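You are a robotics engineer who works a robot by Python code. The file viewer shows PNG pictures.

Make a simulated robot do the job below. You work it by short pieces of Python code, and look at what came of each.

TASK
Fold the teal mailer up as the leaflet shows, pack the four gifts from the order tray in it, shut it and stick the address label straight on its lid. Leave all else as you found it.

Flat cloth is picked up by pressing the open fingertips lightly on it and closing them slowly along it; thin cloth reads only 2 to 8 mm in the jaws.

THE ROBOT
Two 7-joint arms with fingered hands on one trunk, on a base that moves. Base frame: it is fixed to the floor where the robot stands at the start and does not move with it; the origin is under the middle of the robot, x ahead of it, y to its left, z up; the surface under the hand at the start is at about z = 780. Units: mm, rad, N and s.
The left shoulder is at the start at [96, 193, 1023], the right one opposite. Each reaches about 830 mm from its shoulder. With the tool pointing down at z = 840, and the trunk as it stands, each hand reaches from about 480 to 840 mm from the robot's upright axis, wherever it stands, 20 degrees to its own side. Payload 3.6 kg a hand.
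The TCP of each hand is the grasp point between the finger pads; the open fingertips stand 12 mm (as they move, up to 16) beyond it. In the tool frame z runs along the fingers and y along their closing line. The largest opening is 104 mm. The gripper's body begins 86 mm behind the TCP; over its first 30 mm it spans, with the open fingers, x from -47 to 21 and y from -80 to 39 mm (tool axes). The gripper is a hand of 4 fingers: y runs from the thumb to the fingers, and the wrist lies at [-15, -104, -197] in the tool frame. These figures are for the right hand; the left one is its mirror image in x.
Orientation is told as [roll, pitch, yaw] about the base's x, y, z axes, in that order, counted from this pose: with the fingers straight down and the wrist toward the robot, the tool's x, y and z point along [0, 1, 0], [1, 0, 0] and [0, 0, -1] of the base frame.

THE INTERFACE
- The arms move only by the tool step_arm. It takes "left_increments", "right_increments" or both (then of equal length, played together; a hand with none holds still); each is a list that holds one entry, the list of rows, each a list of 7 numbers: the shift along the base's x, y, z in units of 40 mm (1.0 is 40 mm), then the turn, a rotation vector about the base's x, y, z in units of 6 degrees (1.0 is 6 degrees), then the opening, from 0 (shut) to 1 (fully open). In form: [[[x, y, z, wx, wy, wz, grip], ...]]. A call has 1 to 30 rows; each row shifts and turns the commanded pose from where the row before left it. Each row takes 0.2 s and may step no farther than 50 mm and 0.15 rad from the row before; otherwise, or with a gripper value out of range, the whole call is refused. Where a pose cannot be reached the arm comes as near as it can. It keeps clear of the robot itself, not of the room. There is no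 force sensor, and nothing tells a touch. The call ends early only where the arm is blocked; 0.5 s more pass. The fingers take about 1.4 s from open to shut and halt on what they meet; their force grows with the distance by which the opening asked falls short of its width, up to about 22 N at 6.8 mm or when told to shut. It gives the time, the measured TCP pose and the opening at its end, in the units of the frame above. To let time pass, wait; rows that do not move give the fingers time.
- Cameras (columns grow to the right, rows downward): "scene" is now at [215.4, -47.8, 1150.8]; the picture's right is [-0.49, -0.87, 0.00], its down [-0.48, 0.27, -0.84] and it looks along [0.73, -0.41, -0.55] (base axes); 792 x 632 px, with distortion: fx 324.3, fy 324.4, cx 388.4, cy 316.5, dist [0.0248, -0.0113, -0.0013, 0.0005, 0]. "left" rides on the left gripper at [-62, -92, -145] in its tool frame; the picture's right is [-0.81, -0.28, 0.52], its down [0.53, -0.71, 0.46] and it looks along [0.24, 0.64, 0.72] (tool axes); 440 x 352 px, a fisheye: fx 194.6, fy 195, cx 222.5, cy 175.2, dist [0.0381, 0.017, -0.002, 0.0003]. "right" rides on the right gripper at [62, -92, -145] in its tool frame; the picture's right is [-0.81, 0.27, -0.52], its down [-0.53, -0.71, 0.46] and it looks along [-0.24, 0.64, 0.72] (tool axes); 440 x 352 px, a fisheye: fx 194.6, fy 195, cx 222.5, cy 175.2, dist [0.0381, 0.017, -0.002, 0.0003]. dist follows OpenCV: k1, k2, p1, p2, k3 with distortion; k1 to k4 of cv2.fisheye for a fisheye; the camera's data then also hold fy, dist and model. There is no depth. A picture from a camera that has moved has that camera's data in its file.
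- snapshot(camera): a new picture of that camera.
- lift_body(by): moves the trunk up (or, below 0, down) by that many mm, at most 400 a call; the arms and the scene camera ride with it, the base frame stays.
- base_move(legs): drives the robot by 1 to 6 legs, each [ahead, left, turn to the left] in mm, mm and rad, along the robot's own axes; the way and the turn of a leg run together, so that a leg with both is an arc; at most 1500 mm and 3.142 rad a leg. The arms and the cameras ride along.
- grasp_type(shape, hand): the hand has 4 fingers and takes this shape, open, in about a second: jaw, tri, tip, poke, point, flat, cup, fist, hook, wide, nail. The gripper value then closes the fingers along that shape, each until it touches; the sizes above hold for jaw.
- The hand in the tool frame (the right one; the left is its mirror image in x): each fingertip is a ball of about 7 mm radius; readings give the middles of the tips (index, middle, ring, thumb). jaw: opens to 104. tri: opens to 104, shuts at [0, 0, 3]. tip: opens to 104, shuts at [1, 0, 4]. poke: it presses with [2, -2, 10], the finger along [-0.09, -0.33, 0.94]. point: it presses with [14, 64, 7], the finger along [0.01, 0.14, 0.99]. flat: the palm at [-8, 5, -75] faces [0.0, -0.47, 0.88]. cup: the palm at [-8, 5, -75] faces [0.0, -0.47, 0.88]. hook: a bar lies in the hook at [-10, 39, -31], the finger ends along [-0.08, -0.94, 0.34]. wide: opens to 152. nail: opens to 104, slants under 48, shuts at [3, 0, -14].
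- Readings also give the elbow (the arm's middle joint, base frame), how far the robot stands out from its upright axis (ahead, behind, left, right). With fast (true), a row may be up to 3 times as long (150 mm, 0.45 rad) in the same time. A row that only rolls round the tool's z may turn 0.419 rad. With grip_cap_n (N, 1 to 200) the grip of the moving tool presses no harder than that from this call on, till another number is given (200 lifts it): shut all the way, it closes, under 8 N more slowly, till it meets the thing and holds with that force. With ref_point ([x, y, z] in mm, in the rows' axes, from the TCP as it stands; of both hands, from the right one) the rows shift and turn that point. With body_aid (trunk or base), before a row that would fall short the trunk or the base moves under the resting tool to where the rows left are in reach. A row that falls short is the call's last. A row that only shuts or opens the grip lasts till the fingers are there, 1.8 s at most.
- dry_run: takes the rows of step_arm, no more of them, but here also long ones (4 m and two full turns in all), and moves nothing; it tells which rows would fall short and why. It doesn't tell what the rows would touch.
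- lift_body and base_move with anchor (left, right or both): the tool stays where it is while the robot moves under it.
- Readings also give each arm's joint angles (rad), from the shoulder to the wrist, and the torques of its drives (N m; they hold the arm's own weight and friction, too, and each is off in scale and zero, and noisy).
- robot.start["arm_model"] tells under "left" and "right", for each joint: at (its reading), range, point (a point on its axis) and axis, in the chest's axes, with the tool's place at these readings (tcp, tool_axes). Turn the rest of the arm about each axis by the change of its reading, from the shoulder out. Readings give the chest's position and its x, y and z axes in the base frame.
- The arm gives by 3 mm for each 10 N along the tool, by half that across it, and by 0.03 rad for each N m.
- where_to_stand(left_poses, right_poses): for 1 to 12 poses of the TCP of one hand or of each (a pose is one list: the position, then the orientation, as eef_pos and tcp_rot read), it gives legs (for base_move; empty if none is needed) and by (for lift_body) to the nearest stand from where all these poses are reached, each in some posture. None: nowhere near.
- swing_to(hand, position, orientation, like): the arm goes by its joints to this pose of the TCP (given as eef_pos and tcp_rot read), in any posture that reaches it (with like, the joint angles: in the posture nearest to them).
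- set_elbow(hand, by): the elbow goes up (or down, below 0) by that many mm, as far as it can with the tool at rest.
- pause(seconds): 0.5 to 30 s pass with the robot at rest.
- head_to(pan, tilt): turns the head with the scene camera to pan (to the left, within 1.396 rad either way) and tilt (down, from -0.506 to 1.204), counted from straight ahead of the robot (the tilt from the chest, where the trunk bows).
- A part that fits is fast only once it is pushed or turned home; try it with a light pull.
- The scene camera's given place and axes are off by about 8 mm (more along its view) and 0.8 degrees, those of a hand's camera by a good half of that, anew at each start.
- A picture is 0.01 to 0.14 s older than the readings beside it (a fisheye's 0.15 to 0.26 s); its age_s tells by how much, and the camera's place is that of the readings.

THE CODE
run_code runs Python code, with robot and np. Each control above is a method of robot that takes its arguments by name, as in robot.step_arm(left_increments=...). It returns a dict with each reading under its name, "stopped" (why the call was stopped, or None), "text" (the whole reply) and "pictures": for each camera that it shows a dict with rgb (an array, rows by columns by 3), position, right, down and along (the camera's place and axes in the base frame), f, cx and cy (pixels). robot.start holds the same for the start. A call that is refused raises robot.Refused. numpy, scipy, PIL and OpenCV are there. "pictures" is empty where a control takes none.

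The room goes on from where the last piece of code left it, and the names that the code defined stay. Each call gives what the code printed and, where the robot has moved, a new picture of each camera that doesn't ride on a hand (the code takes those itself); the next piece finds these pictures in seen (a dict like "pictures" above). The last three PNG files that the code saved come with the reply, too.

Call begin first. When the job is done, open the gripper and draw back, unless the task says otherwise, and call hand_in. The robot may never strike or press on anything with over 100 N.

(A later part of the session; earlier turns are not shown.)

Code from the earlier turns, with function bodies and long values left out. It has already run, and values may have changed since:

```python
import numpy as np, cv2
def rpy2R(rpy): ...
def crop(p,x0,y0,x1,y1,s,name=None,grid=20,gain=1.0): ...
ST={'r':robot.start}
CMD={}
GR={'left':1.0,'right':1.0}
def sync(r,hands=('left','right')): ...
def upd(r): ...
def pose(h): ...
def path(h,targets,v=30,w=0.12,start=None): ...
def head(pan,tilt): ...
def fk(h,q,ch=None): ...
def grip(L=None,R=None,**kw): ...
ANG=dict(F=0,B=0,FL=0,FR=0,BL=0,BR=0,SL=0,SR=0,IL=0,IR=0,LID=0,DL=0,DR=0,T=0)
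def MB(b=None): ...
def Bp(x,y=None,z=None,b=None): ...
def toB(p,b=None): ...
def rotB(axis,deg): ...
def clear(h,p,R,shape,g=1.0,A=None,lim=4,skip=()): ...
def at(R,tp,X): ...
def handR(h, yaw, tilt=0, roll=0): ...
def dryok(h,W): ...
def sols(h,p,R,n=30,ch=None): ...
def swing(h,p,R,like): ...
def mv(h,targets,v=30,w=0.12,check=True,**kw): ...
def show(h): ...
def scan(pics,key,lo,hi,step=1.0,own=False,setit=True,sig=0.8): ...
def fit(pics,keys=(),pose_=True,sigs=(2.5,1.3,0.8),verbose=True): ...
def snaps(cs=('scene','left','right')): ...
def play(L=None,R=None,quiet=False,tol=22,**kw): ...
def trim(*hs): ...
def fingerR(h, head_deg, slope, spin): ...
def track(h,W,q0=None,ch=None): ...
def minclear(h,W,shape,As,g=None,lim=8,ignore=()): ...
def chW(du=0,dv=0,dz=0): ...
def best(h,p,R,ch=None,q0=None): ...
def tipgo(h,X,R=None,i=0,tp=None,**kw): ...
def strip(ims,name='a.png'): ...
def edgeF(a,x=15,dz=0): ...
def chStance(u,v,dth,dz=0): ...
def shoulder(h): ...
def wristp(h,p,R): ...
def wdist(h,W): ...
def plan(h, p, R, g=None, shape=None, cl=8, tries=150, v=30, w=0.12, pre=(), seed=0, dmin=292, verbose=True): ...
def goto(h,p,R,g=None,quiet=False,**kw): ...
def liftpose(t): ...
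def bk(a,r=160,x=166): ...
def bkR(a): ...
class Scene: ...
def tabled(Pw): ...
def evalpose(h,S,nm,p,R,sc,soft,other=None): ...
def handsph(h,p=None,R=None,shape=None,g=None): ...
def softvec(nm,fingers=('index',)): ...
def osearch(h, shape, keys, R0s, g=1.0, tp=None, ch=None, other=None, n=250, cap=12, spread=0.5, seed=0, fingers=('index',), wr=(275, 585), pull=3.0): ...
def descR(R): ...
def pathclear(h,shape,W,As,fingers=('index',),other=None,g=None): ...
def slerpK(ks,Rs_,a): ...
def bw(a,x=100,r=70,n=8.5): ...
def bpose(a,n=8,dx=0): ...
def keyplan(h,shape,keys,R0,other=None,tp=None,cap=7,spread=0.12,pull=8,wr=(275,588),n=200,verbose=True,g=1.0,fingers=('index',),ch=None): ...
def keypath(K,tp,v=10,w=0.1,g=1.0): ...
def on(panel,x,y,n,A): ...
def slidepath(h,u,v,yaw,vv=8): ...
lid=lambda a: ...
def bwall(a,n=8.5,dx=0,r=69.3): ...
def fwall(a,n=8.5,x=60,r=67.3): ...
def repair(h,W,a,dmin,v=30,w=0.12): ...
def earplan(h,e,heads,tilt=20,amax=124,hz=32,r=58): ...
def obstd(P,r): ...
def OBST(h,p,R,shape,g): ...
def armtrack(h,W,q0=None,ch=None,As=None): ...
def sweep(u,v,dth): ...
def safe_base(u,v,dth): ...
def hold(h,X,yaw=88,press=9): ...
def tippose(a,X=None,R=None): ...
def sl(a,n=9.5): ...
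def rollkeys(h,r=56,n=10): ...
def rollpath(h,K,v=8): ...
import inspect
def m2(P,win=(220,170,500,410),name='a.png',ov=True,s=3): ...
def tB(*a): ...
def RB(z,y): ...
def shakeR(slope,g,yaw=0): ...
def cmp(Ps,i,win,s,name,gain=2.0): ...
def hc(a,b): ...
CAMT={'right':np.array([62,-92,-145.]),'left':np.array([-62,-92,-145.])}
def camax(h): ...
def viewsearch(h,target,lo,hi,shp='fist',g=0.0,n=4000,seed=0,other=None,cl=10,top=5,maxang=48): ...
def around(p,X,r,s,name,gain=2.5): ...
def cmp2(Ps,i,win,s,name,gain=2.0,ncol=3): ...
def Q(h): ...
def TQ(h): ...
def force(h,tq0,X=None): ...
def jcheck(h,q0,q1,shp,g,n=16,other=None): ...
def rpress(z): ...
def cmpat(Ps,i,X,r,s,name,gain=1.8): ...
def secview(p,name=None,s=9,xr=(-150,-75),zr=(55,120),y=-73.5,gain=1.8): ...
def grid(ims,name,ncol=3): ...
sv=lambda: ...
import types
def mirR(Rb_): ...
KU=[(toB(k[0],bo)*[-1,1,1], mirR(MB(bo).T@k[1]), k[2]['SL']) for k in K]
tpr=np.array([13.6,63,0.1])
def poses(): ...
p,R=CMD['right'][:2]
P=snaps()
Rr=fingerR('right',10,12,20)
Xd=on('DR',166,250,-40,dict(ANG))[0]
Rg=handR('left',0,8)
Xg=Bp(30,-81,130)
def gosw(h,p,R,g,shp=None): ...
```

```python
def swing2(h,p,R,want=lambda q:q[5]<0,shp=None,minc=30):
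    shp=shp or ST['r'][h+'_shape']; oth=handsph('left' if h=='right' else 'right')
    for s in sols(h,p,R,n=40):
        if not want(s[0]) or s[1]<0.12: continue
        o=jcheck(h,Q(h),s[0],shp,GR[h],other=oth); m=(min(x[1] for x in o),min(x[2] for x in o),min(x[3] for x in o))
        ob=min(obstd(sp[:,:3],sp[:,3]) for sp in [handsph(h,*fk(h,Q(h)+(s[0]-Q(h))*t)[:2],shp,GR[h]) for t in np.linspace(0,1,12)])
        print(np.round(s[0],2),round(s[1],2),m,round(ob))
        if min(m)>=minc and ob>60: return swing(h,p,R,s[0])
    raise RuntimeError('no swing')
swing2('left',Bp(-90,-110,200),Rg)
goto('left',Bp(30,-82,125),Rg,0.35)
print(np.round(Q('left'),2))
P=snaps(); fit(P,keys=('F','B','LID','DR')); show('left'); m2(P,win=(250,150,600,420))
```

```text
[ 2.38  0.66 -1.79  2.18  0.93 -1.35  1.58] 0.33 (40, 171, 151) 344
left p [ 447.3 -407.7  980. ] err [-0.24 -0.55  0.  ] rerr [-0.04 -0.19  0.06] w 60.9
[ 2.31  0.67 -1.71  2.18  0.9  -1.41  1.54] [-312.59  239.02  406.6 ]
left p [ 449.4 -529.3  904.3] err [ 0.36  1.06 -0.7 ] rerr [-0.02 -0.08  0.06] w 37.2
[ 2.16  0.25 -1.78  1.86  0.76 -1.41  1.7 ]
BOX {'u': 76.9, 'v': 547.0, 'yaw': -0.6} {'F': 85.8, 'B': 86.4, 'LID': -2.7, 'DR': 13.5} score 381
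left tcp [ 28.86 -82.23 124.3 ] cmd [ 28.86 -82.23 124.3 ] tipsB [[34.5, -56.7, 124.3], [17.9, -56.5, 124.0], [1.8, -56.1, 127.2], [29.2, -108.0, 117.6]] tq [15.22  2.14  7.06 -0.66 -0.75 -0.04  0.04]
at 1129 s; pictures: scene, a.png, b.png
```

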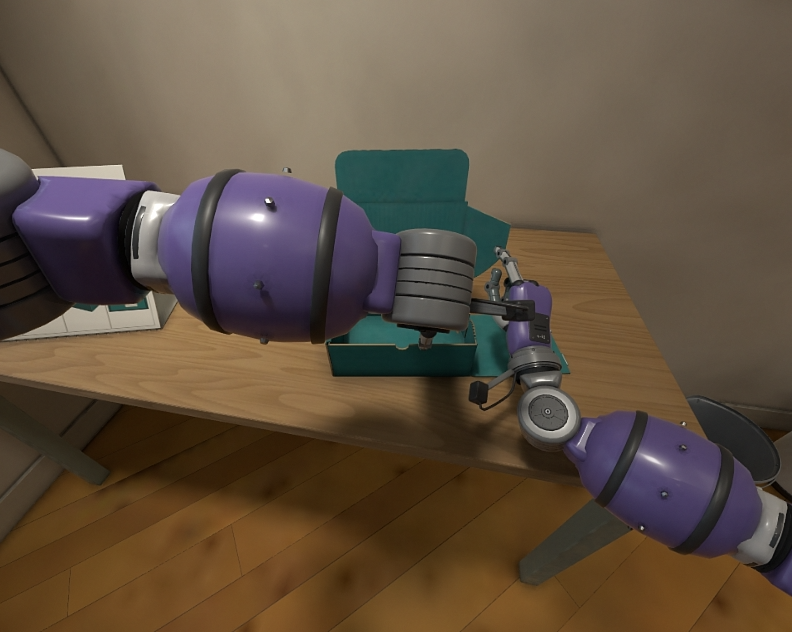

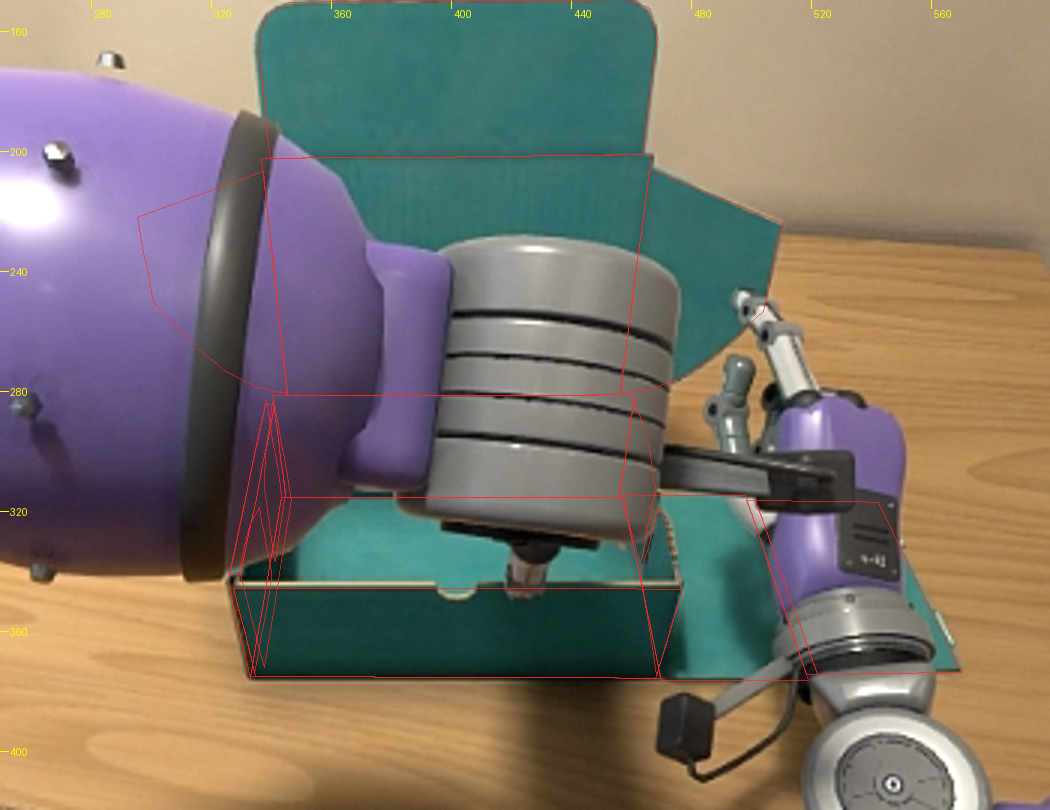

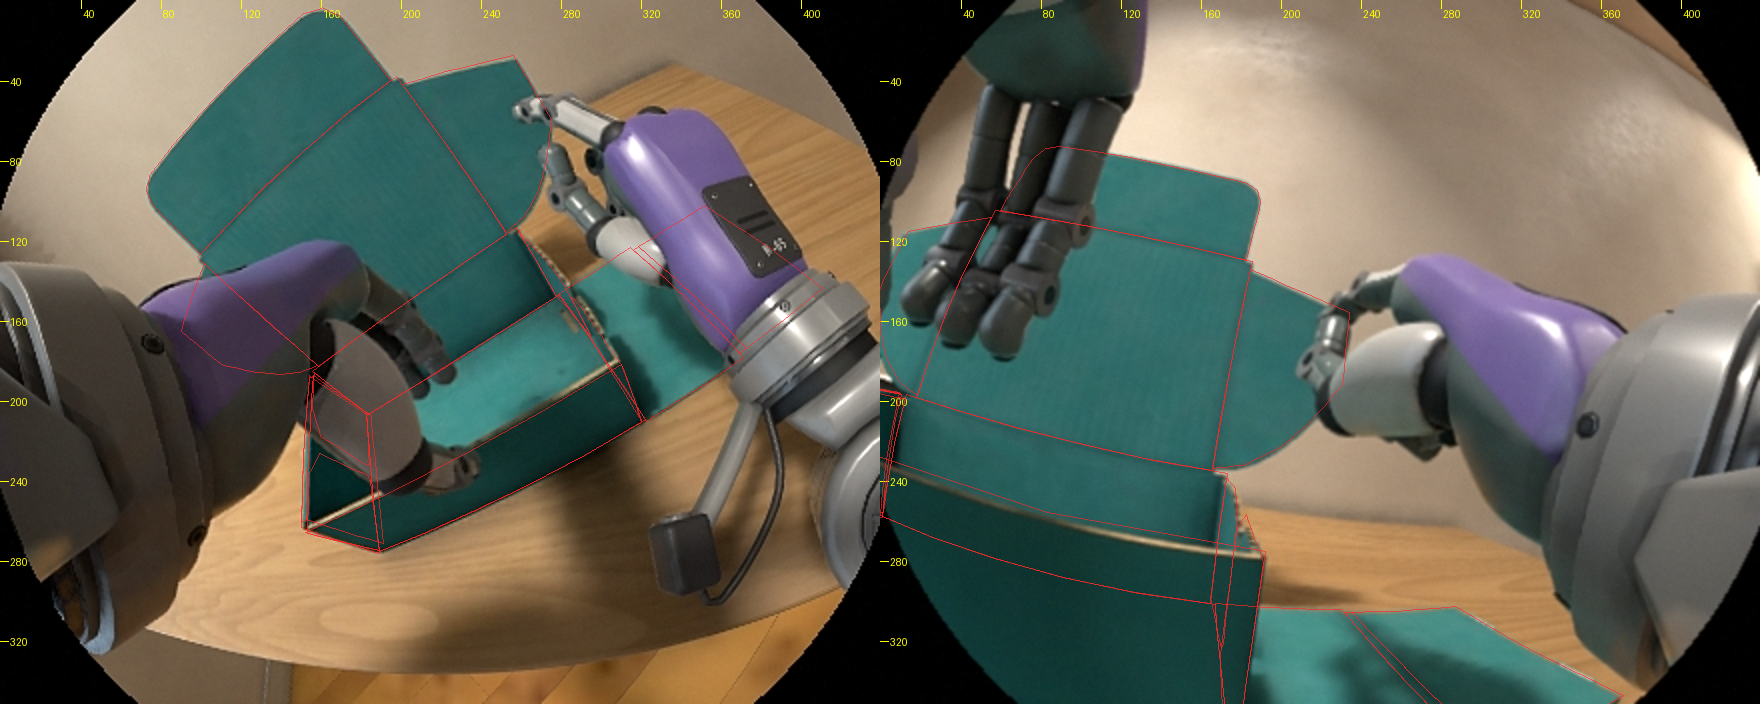

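```python
Xg=Bp(30,-80.5,55)
mv('left',[(Bp(30,-81,75),Rg,0.35),(Xg,Rg,0.35)],v=12,quiet=True); trim('left')
mv('left',[(Xg,Rg,0.35)],quiet=True)
play(L=[(Xg,Rg,g) for g in (0.25,0.15,0.0)],quiet=True,grip_cap_n=9); grip(L=0.0)
mv('left',[(Xg-[0,0,3],Rg,0.0)],quiet=True); show('left')
A=dict(ANG)
Xs=[on('DR',168,245,-12,A)[0]]+[on('DR',168,245,-9,{**A,'DR':d,'LID':l})[0] for d,l in[(13,-3),(0,-7),(-11,-12)]]
print([np.round(toB(x)) for x in Xs])
for x in Xs: print(clear('right',at(Rr,tpr,x),Rr,'point',1.0,lim=12,A={**A,'DR':-11,'LID':-12}), round(hc(handsph('left'),handsph('right',at(Rr,tpr,x),Rr,'point',1.0))))
mv('right',[(at(Rr,tpr,x),Rr) for x in Xs],v=6,quiet=True); show('right')
robot.pause(seconds=3)
P1=snaps()
mv('right',[(at(Rr,tpr,Xs[0]-MB()[:,1]*25),Rr)],v=10,quiet=True)
P=snaps(); 
scan(P,'DR',-25,20); fit(P,keys=('B','LID','DR')); m2(P,win=(250,150,600,420))
```

```text
left p [ 451.2 -530.3  835.3] err [0.37 0.5  0.3 ] rerr [0.07 0.31 0.06] w 1.0
left tcp [ 30.33 -80.56  52.8 ] cmd [ 30.  -80.5  52. ] tipsB [[35.7, -74.2, 49.5], [18.8, -74.3, 49.8], [2.1, -72.1, 53.9], [30.7, -88.4, 50.0]] tq [14.14  0.98  5.91 -0.35 -0.3   0.05  0.  ]
[array([164.,  65., 171.]), array([164.,  69., 171.]), array([168.,  89., 169.]), array([169., 107., 165.])]
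{} 38
{} 37
{} 37
{'F': ('cam', -3.9), 'FR': ('cam', -1.7), 'DR': ('index_tip', 1.0)} 40
right tcp [165.58  84.3  104.6 ] cmd [164.11  84.42 105.21] tipsB [[169.2, 106.9, 164.7], [184.4, 31.1, 114.7], [199.3, 26.2, 107.9], [162.5, 70.2, 146.2]] tq [10.48  6.88  7.59  2.97 -0.44 -0.32 -0.04]
BOX {'u': 76.9, 'v': 542.0, 'yaw': -0.0} {'B': 82.1, 'LID': -3.9, 'DR': 0.4} score 308
at 1144 s; pictures: scene, a.png, b.png
```

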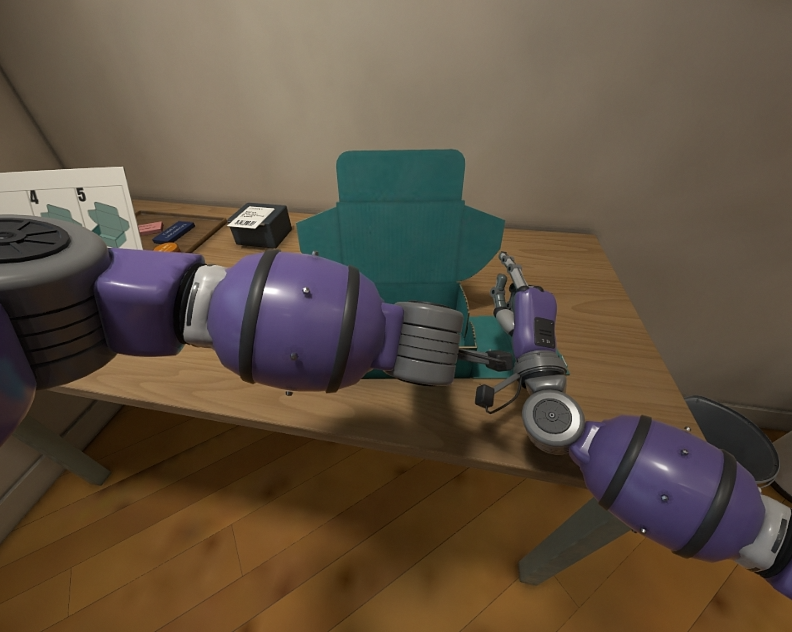

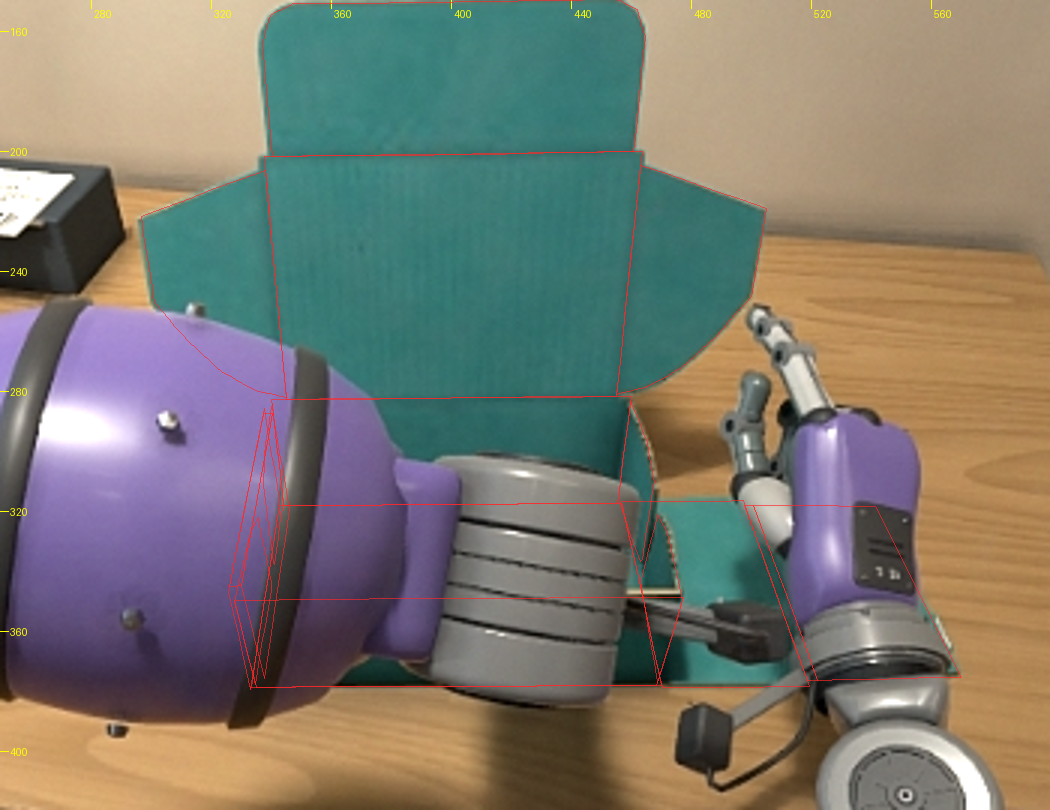

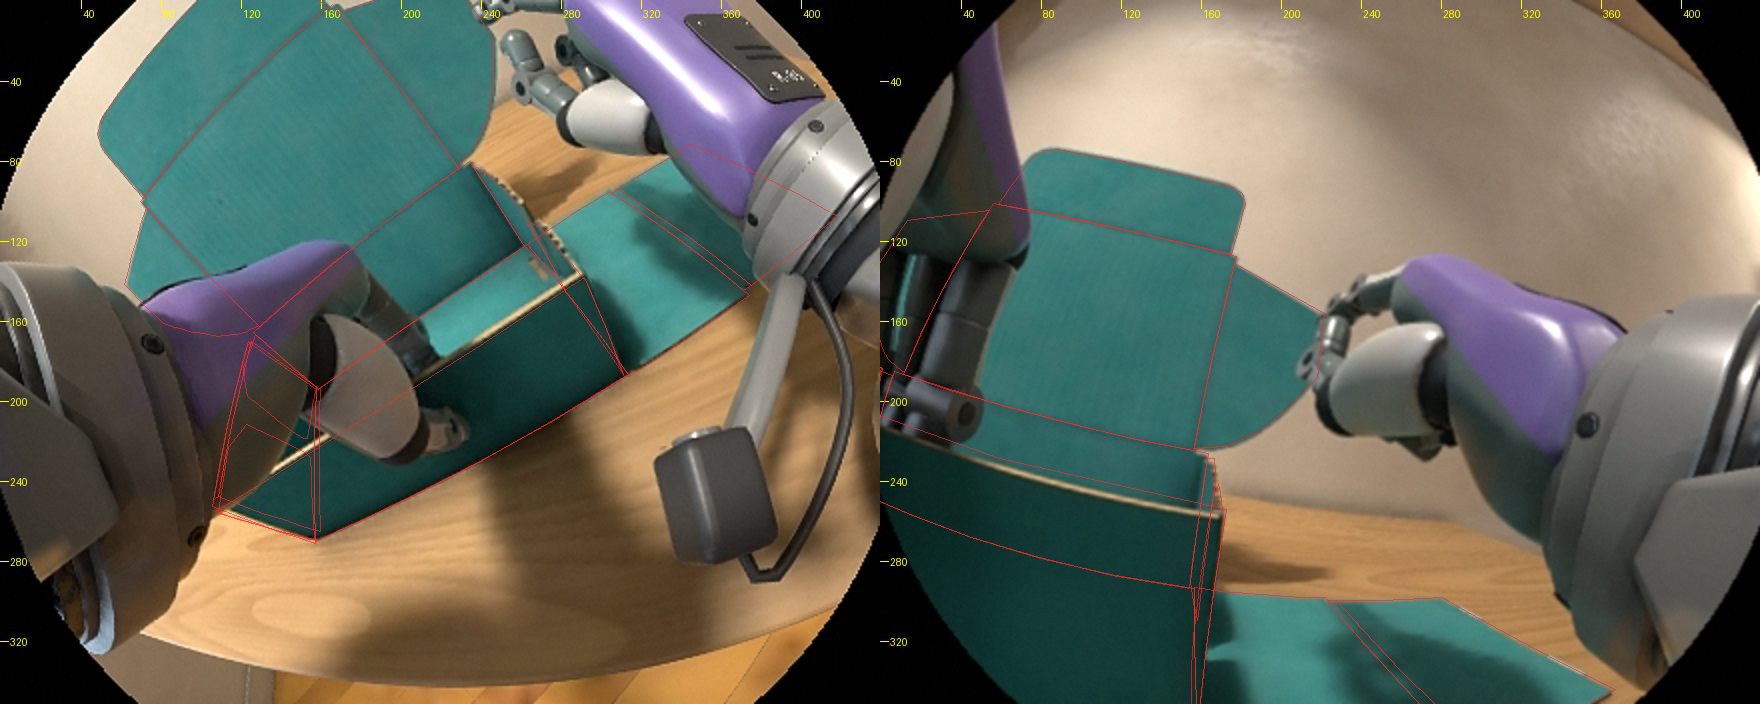

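```python
fit(P,keys=('F','B','LID','DR'))
p,R=CMD['right'][:2]
R2=rotB([0,0,1],50)@rotB([1,0,0],-15)@R
pc=Bp(230,-30,190); p2=pc-R2@CAMT['right']
print(np.round(toB(p2)),clear('right',p2,R2,'point',1.0,lim=25),hc(handsph('left'),handsph('right',p2,R2,'point',1.0)),best('right',p2,R2))
V=viewsearch('right',(-110,30,30),(60,-20,150),(200,50,230),shp='point',other=handsph('left'),n=2500,maxang=50,top=8)
for v in V: print(v[3:],np.round(toB(v[1])),np.round(MB().T@v[2][:,2],2),np.round(best('right',v[1],v[2])[0][1],2))
print(np.round(Q('right'),2))
```

```text
BOX {'u': 76.9, 'v': 543.3, 'yaw': -0.0} {'F': 84.5, 'B': 82.1, 'LID': -3.5, 'DR': 0.7} score 311
[133. 121. 156.] {'LID': ('thumb_tip', 20.1), 'DR': ('thumb2', -8.1)} 163.88327580090478 ((np.float64(0.0), array([ 1.39,  0.44, -0.29,  0.82,  2.04, -0.91, -1.14]), array([369.56, 254.28, 190.79])), 0.78)
(array([ 63.,   2., 155.]), 215, 43, 0.5) [-119.   18.  166.] [-0.8   0.33 -0.5 ] [ 1.67  0.09 -0.7   0.61  2.06 -1.41 -2.39]
(array([ 64., -16., 172.]), 229, 35, 0.69) [-114.   20.  158.] [-0.66  0.54 -0.52] [ 1.61  0.29 -0.91  1.09  1.94 -1.08 -2.28]
(array([ 82.,  -4., 151.]), 230, 37, 0.76) [-91.  40. 189.] [-0.64  0.77  0.02] [ 1.99  0.55 -1.81  1.37  0.29  0.44 -0.66]
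(array([ 62.,  11., 191.]), 237, 36, 0.55) [-116.  -29.  181.] [-0.91  0.41  0.06] [ 2.16  0.49 -2.02  1.4   0.03  0.66 -0.86]
(array([ 85.,  35., 156.]), 232, 50, 0.87) [-82.  43. 229.] [-0.79  0.6   0.12] [ 1.88  0.47 -1.61  1.02  0.13  0.97 -0.43]
(array([ 77.,  23., 172.]), 235, 45, 0.58) [-100.   39.  211.] [-0.79  0.59 -0.13] [ 2.11  0.4  -1.99  1.04  0.34  0.92 -0.29]
(array([ 83., -15., 166.]), 240, 39, 0.52) [-95.  18. 187.] [-0.73  0.62 -0.29] [ 1.46  0.32 -0.69  1.23  1.91 -1.08 -2.48]
(array([ 68., -13., 192.]), 245, 36, 0.79) [-76.  98. 176.] [-0.33  0.8  -0.49] [ 1.73  0.39 -1.13  1.19  1.71 -0.63 -1.86]
[ 0.92  0.77 -0.9   1.76 -1.25 -0.91  2.32]
at 1144 s; pictures: none, as the robot has not moved
```

```python
crop(P[1],90,160,220,290,7,'a.png',gain=2.0)
crop(P[2],0,150,110,260,7,'b.png',gain=2.0)
```

```text
at 1144 s; pictures: a.png, b.png
```

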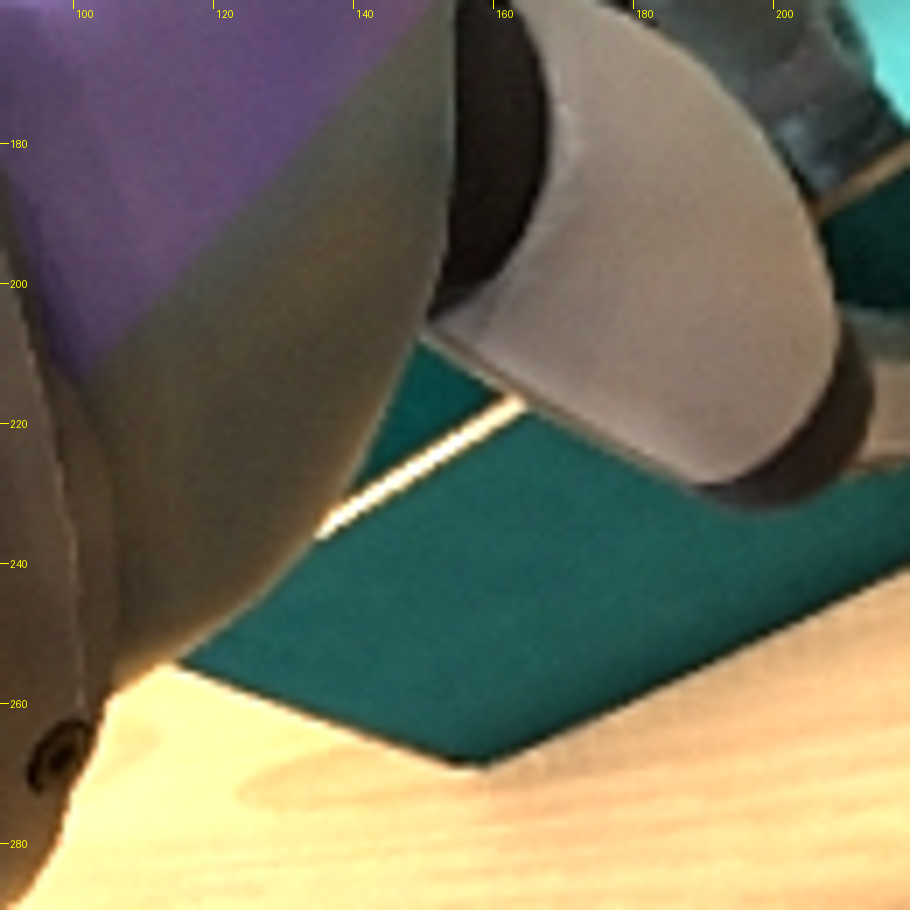

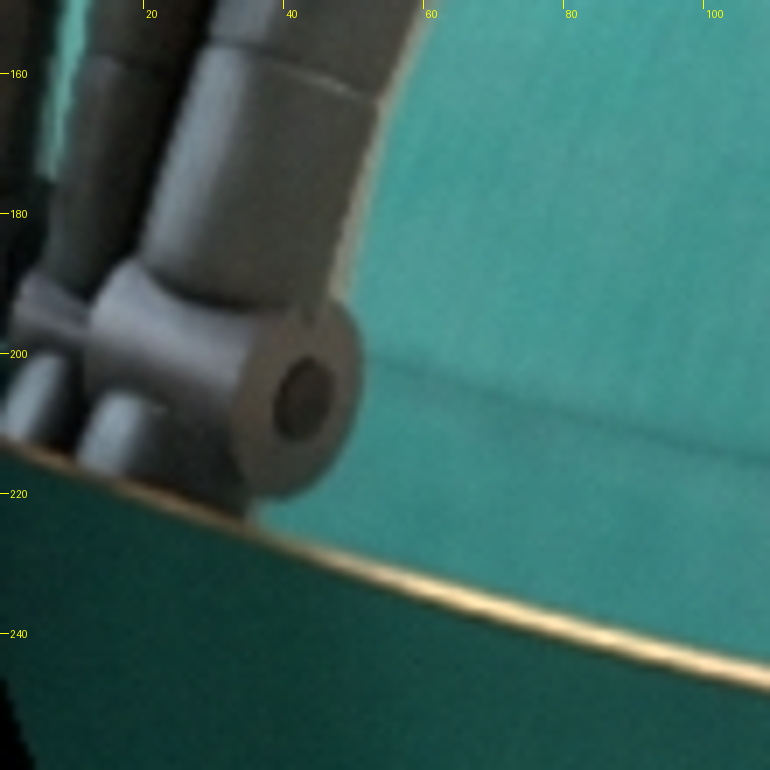

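```python
r=robot.set_elbow(hand='left',by=-170); upd(r); print(r['stopped'],np.round(Q('left'),2))
show('left')
P=snaps(); fit(P,keys=('F','B','LID','DR')); m2(P,win=(250,150,600,420))
crop(P[0],310,265,400,390,7,'c.png',gain=2.0)
```

```text
None [ 1.36  0.17 -1.12  1.77  0.14 -1.6   1.1 ]
left tcp [ 30.24 -76.97  53.8 ] cmd [ 29.13 -77.07  52.  ] tipsB [[36.2, -71.7, 50.5], [18.8, -70.6, 50.8], [1.9, -70.7, 54.7], [30.0, -84.3, 50.2]] tq [12.1  -1.09  4.59  2.98 -0.4   0.17 -0.01]
BOX {'u': 76.3, 'v': 542.3, 'yaw': 0.2} {'F': 86.1, 'B': 84.0, 'LID': -6.4, 'DR': -1.3} score 354
at 1146 s; pictures: scene, a.png, b.png, c.png
```

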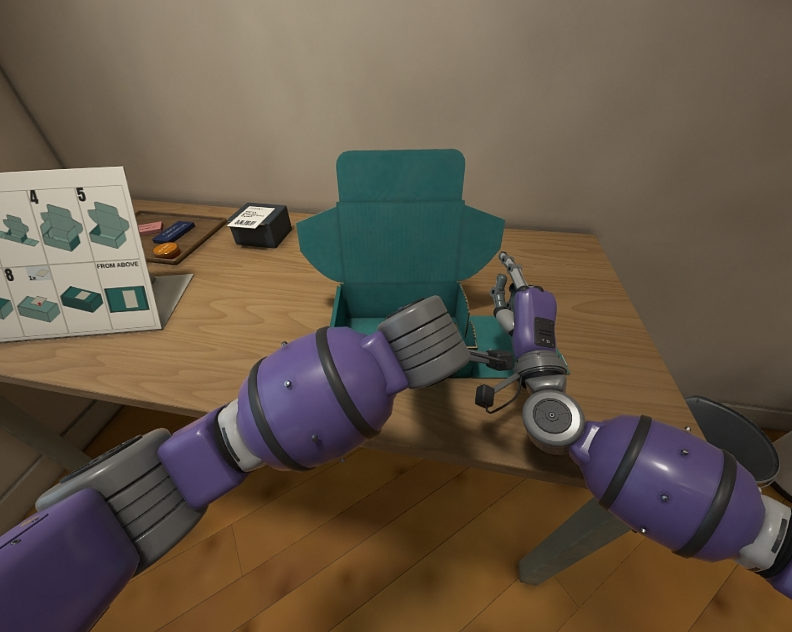

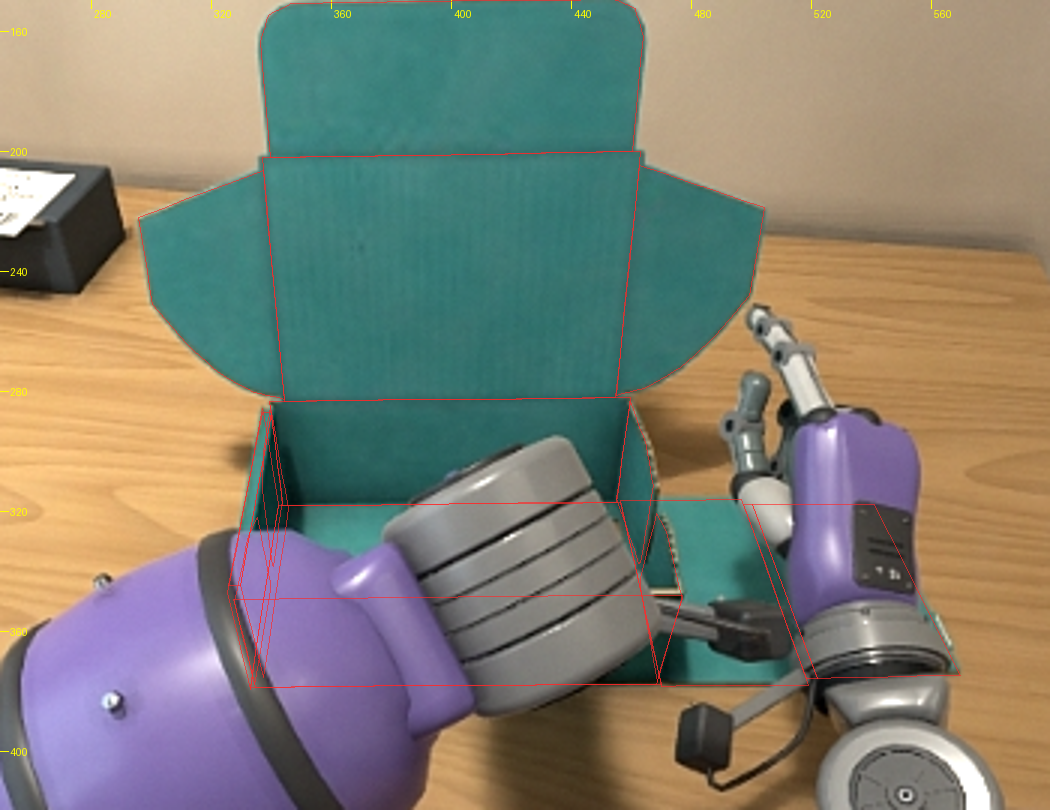

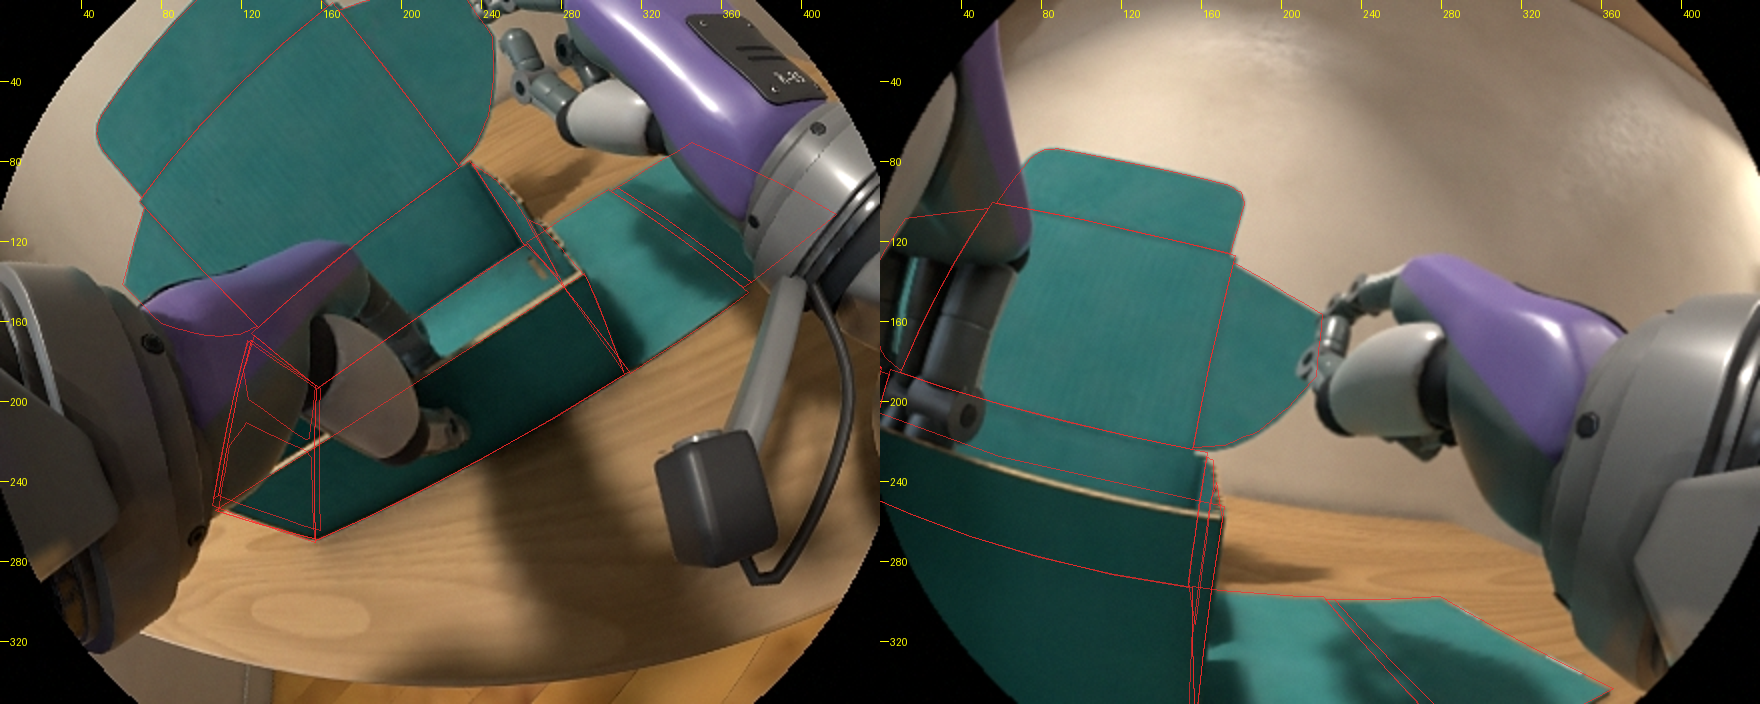

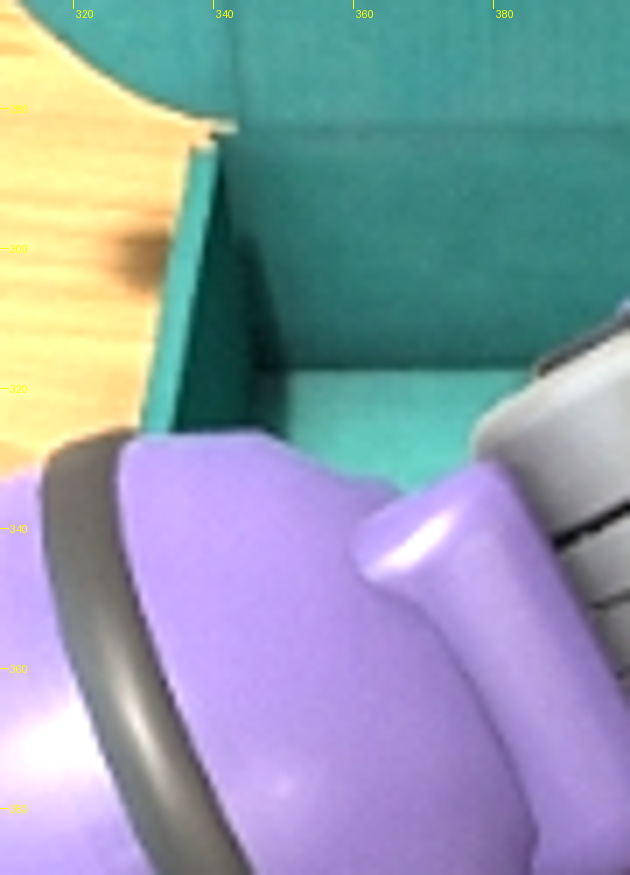

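```python
p,R=CMD['right'][:2]
mv('right',[(Bp(toB(p)+np.array([70,-40,90])),R)],quiet=True)
R0=MB()@KU[0][1]
pe=at(R0,tpr,Bp(235,-140,130))
swing2('right',pe,R0,want=lambda q:q[5]<0 and q[6]<-1 and q[0]<2.2)
KR_=[(Bp(x),MB()@r,{'SR':a}) for x,r,a in KU]
Wu,Au=keypath(KR_,tpr,v=8,w=0.06)
Went=path('right',[(at(R0,tpr,Bp(206,-110,30)),R0),(at(R0,tpr,Bp(204,-104,11)),R0),(at(R0,tpr,Bp(188,-63,10.5)),R0)],v=15)
print(armtrack('right',Went+Wu,As=[{}]*len(Went)+Au))
print(pathclear('right','point',Wu,Au,other=handsph('left')))
print(min(hc(handsph('left'),handsph('right',w[0],w[1],'point',1.0)) for w in Went+Wu))
```

```text
Traceback (most recent call last):
  File "code179", line 5, in <module>
    swing2('right',pe,R0,want=lambda q:q[5]<0 and q[6]<-1 and q[0]<2.2)
    ~~~~~~^^^^^^^^^^^^^^^^^^^^^^^^^^^^^^^^^^^^^^^^^^^^^^^^^^^^^^^^^^^^^
  File "code174", line 9, in swing2
    raise RuntimeError('no swing')
RuntimeError: no swing
at 1147 s; pictures: scene
```

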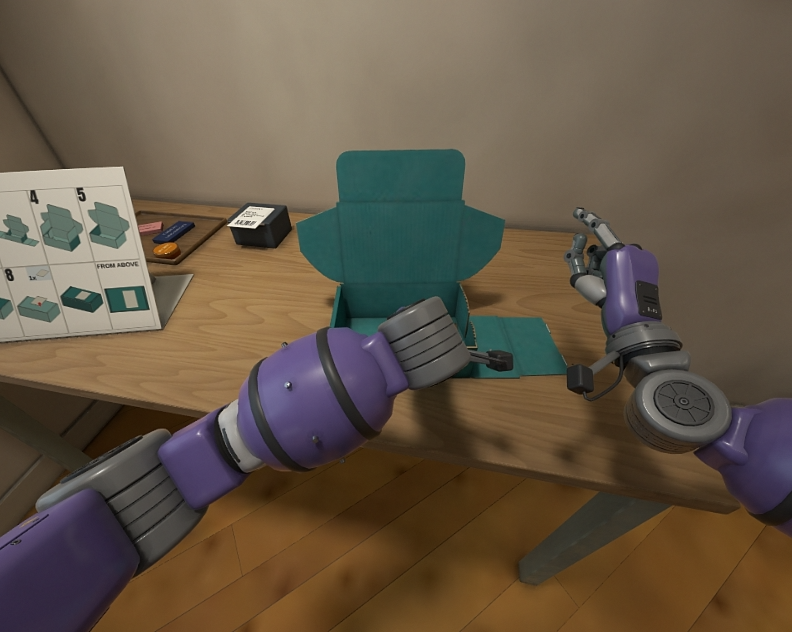

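```python
print(np.round(Q('right'),2))
for X_ in [(235,-140,130),(250,-70,130),(230,-100,70),(204,-104,11)]:
    print(X_)
    for s in sols('right',at(R0,tpr,Bp(*X_)),R0,n=40)[:6]: print('  ',np.round(s[0],2),round(s[1],2))
```

```text
[ 0.87  1.14 -0.79  2.1  -0.99 -0.94  2.29]
(235, -140, 130)
(250, -70, 130)
   [ 0.74  0.5   0.24  2.28 -2.36  1.66 -0.03] 0.24
   [ 0.66  0.98  0.02  2.28 -2.19  1.26  0.31] 0.24
   [ 0.09  2.23 -0.06  2.28  0.14 -0.32 -1.22] 0.24
   [-0.07  1.78  0.35  2.28 -2.27  0.59  0.92] 0.24
   [ 1.15  1.45 -0.73  2.28 -2.17  0.82  0.66] 0.24
   [ 1.81  1.49 -1.42  2.28 -2.19  0.76  0.72] 0.24
(230, -100, 70)
   [-0.17  2.33 -0.05  2.35 -0.31 -0.58 -0.77] 0.16
   [ 0.46  1.13 -0.13  2.35 -2.4   0.98  0.53] 0.16
   [-0.25  1.89  0.25  2.35  0.28 -0.57 -1.65] 0.16
   [-0.73  1.71  0.83  2.35 -2.64  0.66  1.13] 0.16
   [ 1.15  1.45 -0.98  2.35 -2.53  0.74  0.92] 0.16
   [ 1.54  1.47 -1.39  2.35 -2.56  0.72  0.98] 0.16
(204, -104, 11)
   [-0.55  2.19  0.26  2.29 -0.22 -0.71 -1.03] 0.22
   [-0.81  1.94  0.64  2.29  0.03 -0.69 -1.49] 0.22
   [ 0.41  0.86 -0.18  2.29 -2.59  1.02  0.38] 0.22
   [ 1.41  1.33 -1.45  2.29  0.28 -0.73 -1.97] 0.22
   [ 0.55  1.1  -0.44  2.29  0.48 -0.88 -2.46] 0.22
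   [ 0.47 -0.02  0.31  2.29  0.46 -1.51  2.66] 0.22
at 1147 s; pictures: none, as the robot has not moved
```

```python
Rm=fingerR('right',15,8,95)
W1=path('right',[(at(Rm,tpr,Bp(270,-10,190)),Rm,1.0),(at(R0,tpr,Bp(250,-70,110)),R0,1.0),(at(R0,tpr,Bp(222,-110,50)),R0,1.0)],v=25)
print(dryok('right',W1)[:300])
print(armtrack('right',W1)); print(min(hc(handsph('left'),handsph('right',w[0],w[1],'point',1.0)) for w in W1))
print([clear('right',w[0],w[1],'point',1.0,lim=20) for w in W1 if clear('right',w[0],w[1],'point',1.0,lim=20)])
KR_=[(Bp(x),MB()@r,{'SR':a}) for x,r,a in KU]
Wu,Au=keypath(KR_,tpr,v=8,w=0.06)
Went=path('right',[(at(R0,tpr,Bp(206,-110,30)),R0),(at(R0,tpr,Bp(204,-104,11)),R0),(at(R0,tpr,Bp(188,-63,10.5)),R0)],v=15,start=W1[-1])
print(armtrack('right',W1+Went+Wu,As=[{}]*len(W1+Went)+Au))
print(min(hc(handsph('left'),handsph('right',w[0],w[1],'point',1.0)) for w in Went+Wu))
```

```text
every row is in reach
{'err': 0.0, 'margin': 0.08, 'q6': 1.92, 'forearm': (108, 6, 'table'), 'leaflet': 706, 'q': array([ 0.58, -0.07,  0.43,  2.36,  0.47, -1.71,  2.61])}
22.105795996345734
[]
{'err': 0.0, 'margin': 0.08, 'q6': 1.92, 'forearm': (102, 34, 'table'), 'leaflet': 676, 'q': array([ 0.48, -0.02, -0.09,  2.33,  0.03, -1.35,  2.21])}
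-11.371049834117066
at 1147 s; pictures: scene
```

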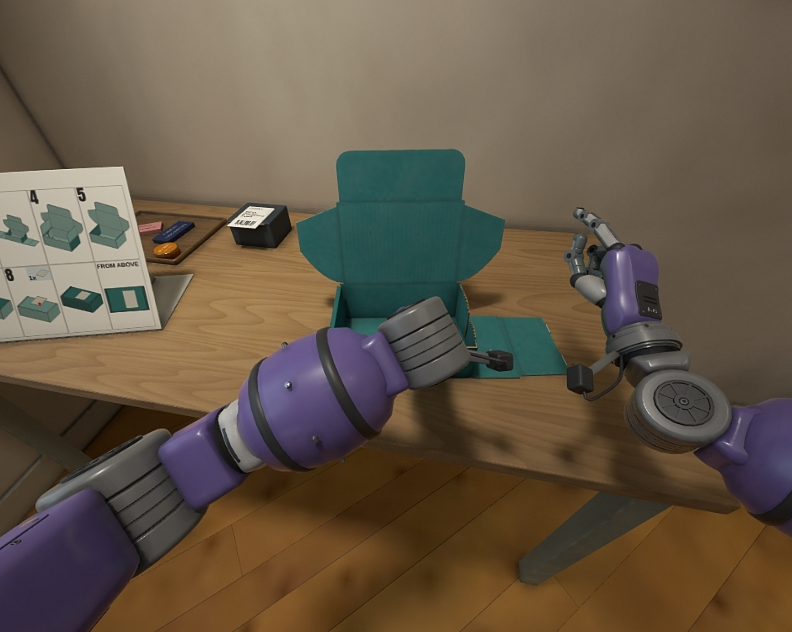

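```python
print([round(hc(handsph('left'),handsph('right',w[0],w[1],'point',1.0))) for w in W1])
Xg,Rg=CMD['left'][0].copy(),CMD['left'][1].copy()
tl=tippose(12); print([round(hc(handsph('left',tl[0],tl[1],'jaw',0.0),handsph('right',w[0],w[1],'point',1.0))) for w in Went])
play(R=W1); trim('right'); show('right'); print(np.round(Q('right'),2))
grip(L=0.0,grip_cap_n=11)
Xg=Xg+[0,0,1.5]
mv('left',[tippose(a)+(0.0,) for a in (0,3,6,9,12)],v=5,quiet=True); show('left')
P=snaps(); m2(P,win=(250,150,600,420),ov=False)
```

```text
[25, 22, 22, 25, 29, 35, 43, 45, 42, 40, 39, 42, 47, 54, 61, 68, 73, 79, 86, 92, 98, 103, 107, 110, 102, 96, 91, 89]
[117, 115, 117, 120, 111, 102, 94]
right p [ 382.6 -699.5  892.5] err [ 1.67 -0.97 -0.44] rerr [ 116.71   10.8  -127.59] w 0.0
['clock: 1153.0', "right joints allow a turn about the tool's z of: [0.698, -4.887]"]
Traceback (most recent call last):
  File "code182", line 4, in <module>
    play(R=W1); trim('right'); show('right'); print(np.round(Q('right'),2))
    ~~~~^^^^^^
RuntimeError: move ended short
at 1153 s; pictures: scene
```

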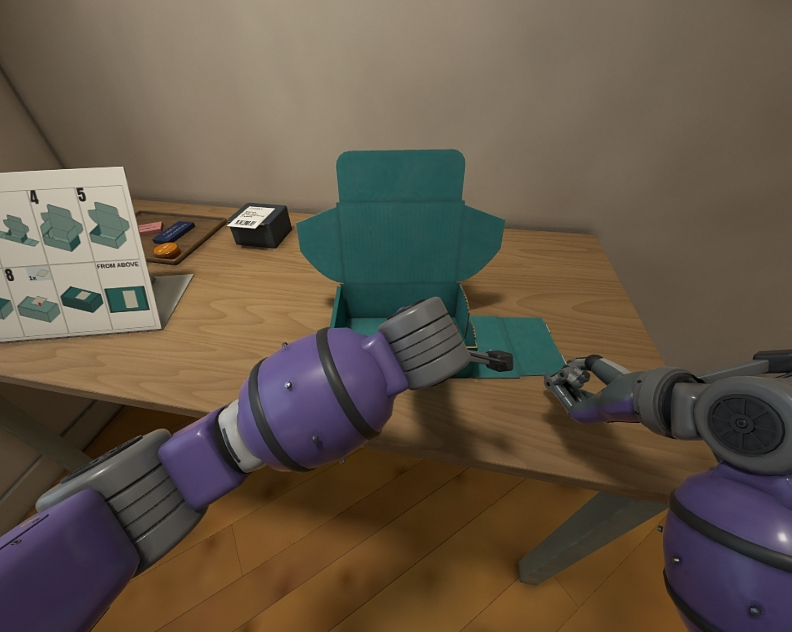

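```python
r=ST['r']; print(r['stopped'],r['right_tcp_rot'],r['right_eef_pos'],np.round(Q('right'),2)); print(r['text'][:1500])
pf,Rf=fk('right',Q('right'))[:2]
print(np.round(pf,1)); print(np.round(Rf,2)); print(np.round(pose('right')[1],2)); print(np.round(CMD['right'][1],2)); print(np.round(R0,2))
```

```text
None [-0.14, 1.482, -3.11] [382.6, -699.5, 892.5] [ 0.51  0.14  0.33  2.36  0.58 -1.6   2.8 ]
clock: 1153.0
left_eef_pos: [450.8, -531.9, 833.5]
left_tcp_rot: [-0.003, -0.133, -0.216]
left_width: 0.2
left_shape: jaw
left_fingertips: [[-5.9, 4.8, 4.0], [10.3, 5.7, 4.2], [27.2, 7.6, -0.5], [-1.1, -7.6, 3.5]]
left_joint angles: [1.356, 0.168, -1.126, 1.772, 0.133, -1.599, 1.096]
left_joint torques: [12.21, -0.7, 4.52, 2.99, -0.25, 0.22, 0.02]
left_elbow: [275.2, -214.3, 935.5]
right_eef_pos: [382.6, -699.5, 892.5]
right_tcp_rot: [-0.14, 1.482, -3.11]
right_width: 0.0
right_shape: point
right_fingertips: [[14.2, 62.7, -0.2], [-9.4, -6.5, -56.2], [-25.2, -10.3, -61.5], [17.9, 30.5, -26.3]]
right_joint angles: [0.506, 0.138, 0.326, 2.356, 0.579, -1.597, 2.801]
right_joint torques: [4.8, 4.22, 1.61, 4.14, 0.21, 0.52, -0.14]
right_elbow: [-14.4, -639.6, 826.0]
right joints allow a turn about the tool's z of: [0.698, -4.887]
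trunk travel left (down, up): [-370.0, 166.0]
robot x, y, heading: [-69.0, -385.4, -0.159]
stands out: [580.0, 268.0, 280.0, 373.0]
chest position: [-11.6, -391.4, 1147.3]
chest axes: [[0.8519, -0.1346, -0.5062], [0.1561, 0.9877, -0.0001], [0.5, -0.0789, 0.8624]]
head pan, tilt: [-0.051, 0.75]
[ 381.5 -699.7  893.5]
[[ 0.17 -0.09  0.98]
 [-0.99 -0.    0.17]
 [-0.01 -1.   -0.09]]
[[-0.17  0.99  0.03]
 [ 0.97  0.17 -0.15]
 [-0.15  0.   -0.99]]
[[-0.17  0.99  0.03]
 [ 0.97  0.17 -0.15]
 [-0.15  0.   -0.99]]
[[ 0.16 -0.09  0.98]
 [-0.99 -0.    0.16]
 [-0.01 -1.   -0.09]]
at 1153 s; pictures: none, as the robot has not moved
```

```python
import dis
def gl(code):
    s={i.argval for i in dis.get_instructions(code) if i.opname=='LOAD_GLOBAL'}
    for c in code.co_consts:
        if hasattr(c,'co_code'): s|=gl(c)
    return s
use={}
for k_,f_ in list(globals().items()):
    if isinstance(f_,types.FunctionType) and f_.__globals__ is globals():
        for n_ in gl(f_.__code__):
            if n_ in globals() and not isinstance(globals()[n_],(types.FunctionType,types.ModuleType,type)): use.setdefault(n_,[]).append(k_)
for k_,v_ in use.items(): print(k_,v_[:8])
Rpu=R0.copy()
R0=np.array([[0,1,0],[1,0,0],[0,0,-1.]])
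print(np.round(rpy2R(ST['r']['right_tcp_rot']),2)); print(np.round(rpy2R(ST['r']['left_tcp_rot'])-CMD['left'][1],2))
```

```text
R0 ['rpy2R', 'R2rpy']
CMD ['sync', 'rep', 'mkrows', 'play', 'path', 'grip', 'swing', 'show']
ST ['upd', 'pose', 'tips', 'rep', 'base_to', 'chest', 'qnow', 'tipT']
GR ['play', 'path', 'shape', 'armspheres', 'plan', 'handsph', 'slidepath', 'gosw']
robot ['play', 'dry', 'snap', 'head', 'base_to', 'shape', 'swing', 'bendF']
CX ['snap']
_A ['fk', 'ik', 'margin', 'sols']
MW ['Wp', 'toW', 'Rw', 'rotW', 'MB', 'chW']
OW ['Wp', 'toW']
kz ['sl']
kx ['sl']
Rc ['sl']
tl ['sl', 'bendF']
ky ['sl']
DS ['resid']
cams ['resid']
byi ['resid']
BOX ['MB', 'Bp', 'toB', 'scan', 'fit', 'slidepath']
ANG ['panelT', 'scan', 'fit', 'plan', 'keypath', 'armtrack', 'sweep']
POLY ['polys', '_samples', 'armtrack']
SK ['skel']
TE ['clear', 'minclear', 'tabled']
rng ['sols']
CREASE ['_samples']
SIDX ['smp3']
SMP ['smp3']
SMP_P ['smp3']
SMP_D ['smp3']
SMK ['visible', 'scan']
SMP_W ['score']
KIDS ['scan']
RLf ['bendF']
keysB ['bpose']
xB ['bpose']
tr ['bpose', 'bwall', 'fwall']
rB ['bpose']
KR ['bwall', 'fwall']
kb ['bwall', 'fwall']
tipT0 ['earplan', 'fFR', 'fBR', 'fFL', 'fBL']
PRN ['obstd']
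LFP ['obstd']
OB ['obstd']
Xg ['tippose']
Rg ['tippose']
CAMT ['viewsearch']
tq0 ['rpress']
X ['rpress']
corr_ ['rpress']
tp ['rpress']
Rp ['rpress']
Mx ['mirR']
KU ['poses']
tpl ['poses']
tpr ['poses']
[[ 0.17 -0.09  0.98]
 [-0.99 -0.    0.17]
 [-0.01 -1.   -0.09]]
[[-0.    0.   -0.01]
 [ 0.    0.   -0.  ]
 [-0.   -0.01 -0.  ]]
at 1153 s; pictures: none, as the robot has not moved
```

```python
sync('right') if 'h' in inspect.signature(sync).parameters or len(inspect.signature(sync).parameters)>0 else None
trim('right'); print(np.round(CMD['right'][1],2)); show('right'); show('left')
Xg,Rg=CMD['left'][0].copy(),CMD['left'][1].copy(); print(np.round(toB(Xg),1))
grip(L=0.0,grip_cap_n=11)
Xg=pose('left')[0].copy(); trim('left')
mv('left',[tippose(a)+(0.0,) for a in (3,6,9,12)],v=5,quiet=True); show('left')
P=snaps(); m2(P,win=(250,150,600,420),ov=False)
```

```text
Traceback (most recent call last):
  File "code185", line 1, in <module>
    sync('right') if 'h' in inspect.signature(sync).parameters or len(inspect.signature(sync).parameters)>0 else None
    ~~~~^^^^^^^^^
TypeError: string indices must be integers, not 'str'
at 1153 s; pictures: none, as the robot has not moved
```

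```python
CMD['right']=tuple(pose('right')); CMD['left']=tuple(pose('left'))
print(np.round(CMD['right'][1],2)); show('right'); show('left')
grip(L=0.0,grip_cap_n=11)
Xg,Rg=CMD['left'][0].copy(),CMD['left'][1].copy(); print(np.round(toB(Xg),1))
mv('left',[tippose(a)+(0.0,) for a in (3,6,9,12)],v=5,quiet=True); show('left')
P=snaps(); m2(P,win=(250,150,600,420),ov=False)
```

```text
[[ 0.17 -0.09  0.98]
 [-0.99 -0.    0.17]
 [-0.01 -1.   -0.09]]
right tcp [ 208.71 -107.72  112.5 ] cmd [ 208.71 -107.72  112.5 ] tipsB [[223.3, -108.0, 49.9], [220.7, -162.6, 124.0], [207.9, -173.1, 128.5], [235.7, -128.0, 84.2]] tq [ 4.8   4.22  1.61  4.14  0.21  0.52 -0.14]
left tcp [ 30.57 -75.97  53.5 ] cmd [ 30.57 -75.97  53.5 ] tipsB [[36.5, -70.7, 50.2], [20.3, -69.7, 50.1], [3.4, -68.3, 54.9], [31.6, -83.0, 49.0]] tq [12.21 -0.7   4.52  2.99 -0.25  0.22  0.02]
left p [ 450.8 -531.8  833.5] err [0.  0.1 0. ] rerr [0. 0. 0.] w 0.3
[ 30.6 -76.   53.5]
left tcp [ 29.36 -62.11  82.9 ] cmd [ 30.57 -61.25  84.53] tipsB [[36.0, -56.8, 78.6], [19.1, -56.7, 78.3], [2.2, -54.3, 82.8], [30.3, -69.4, 80.0]] tq [15.79 -1.53  5.34  3.39 -0.33  0.37  0.  ]
at 1155 s; pictures: scene, a.png, b.png
```

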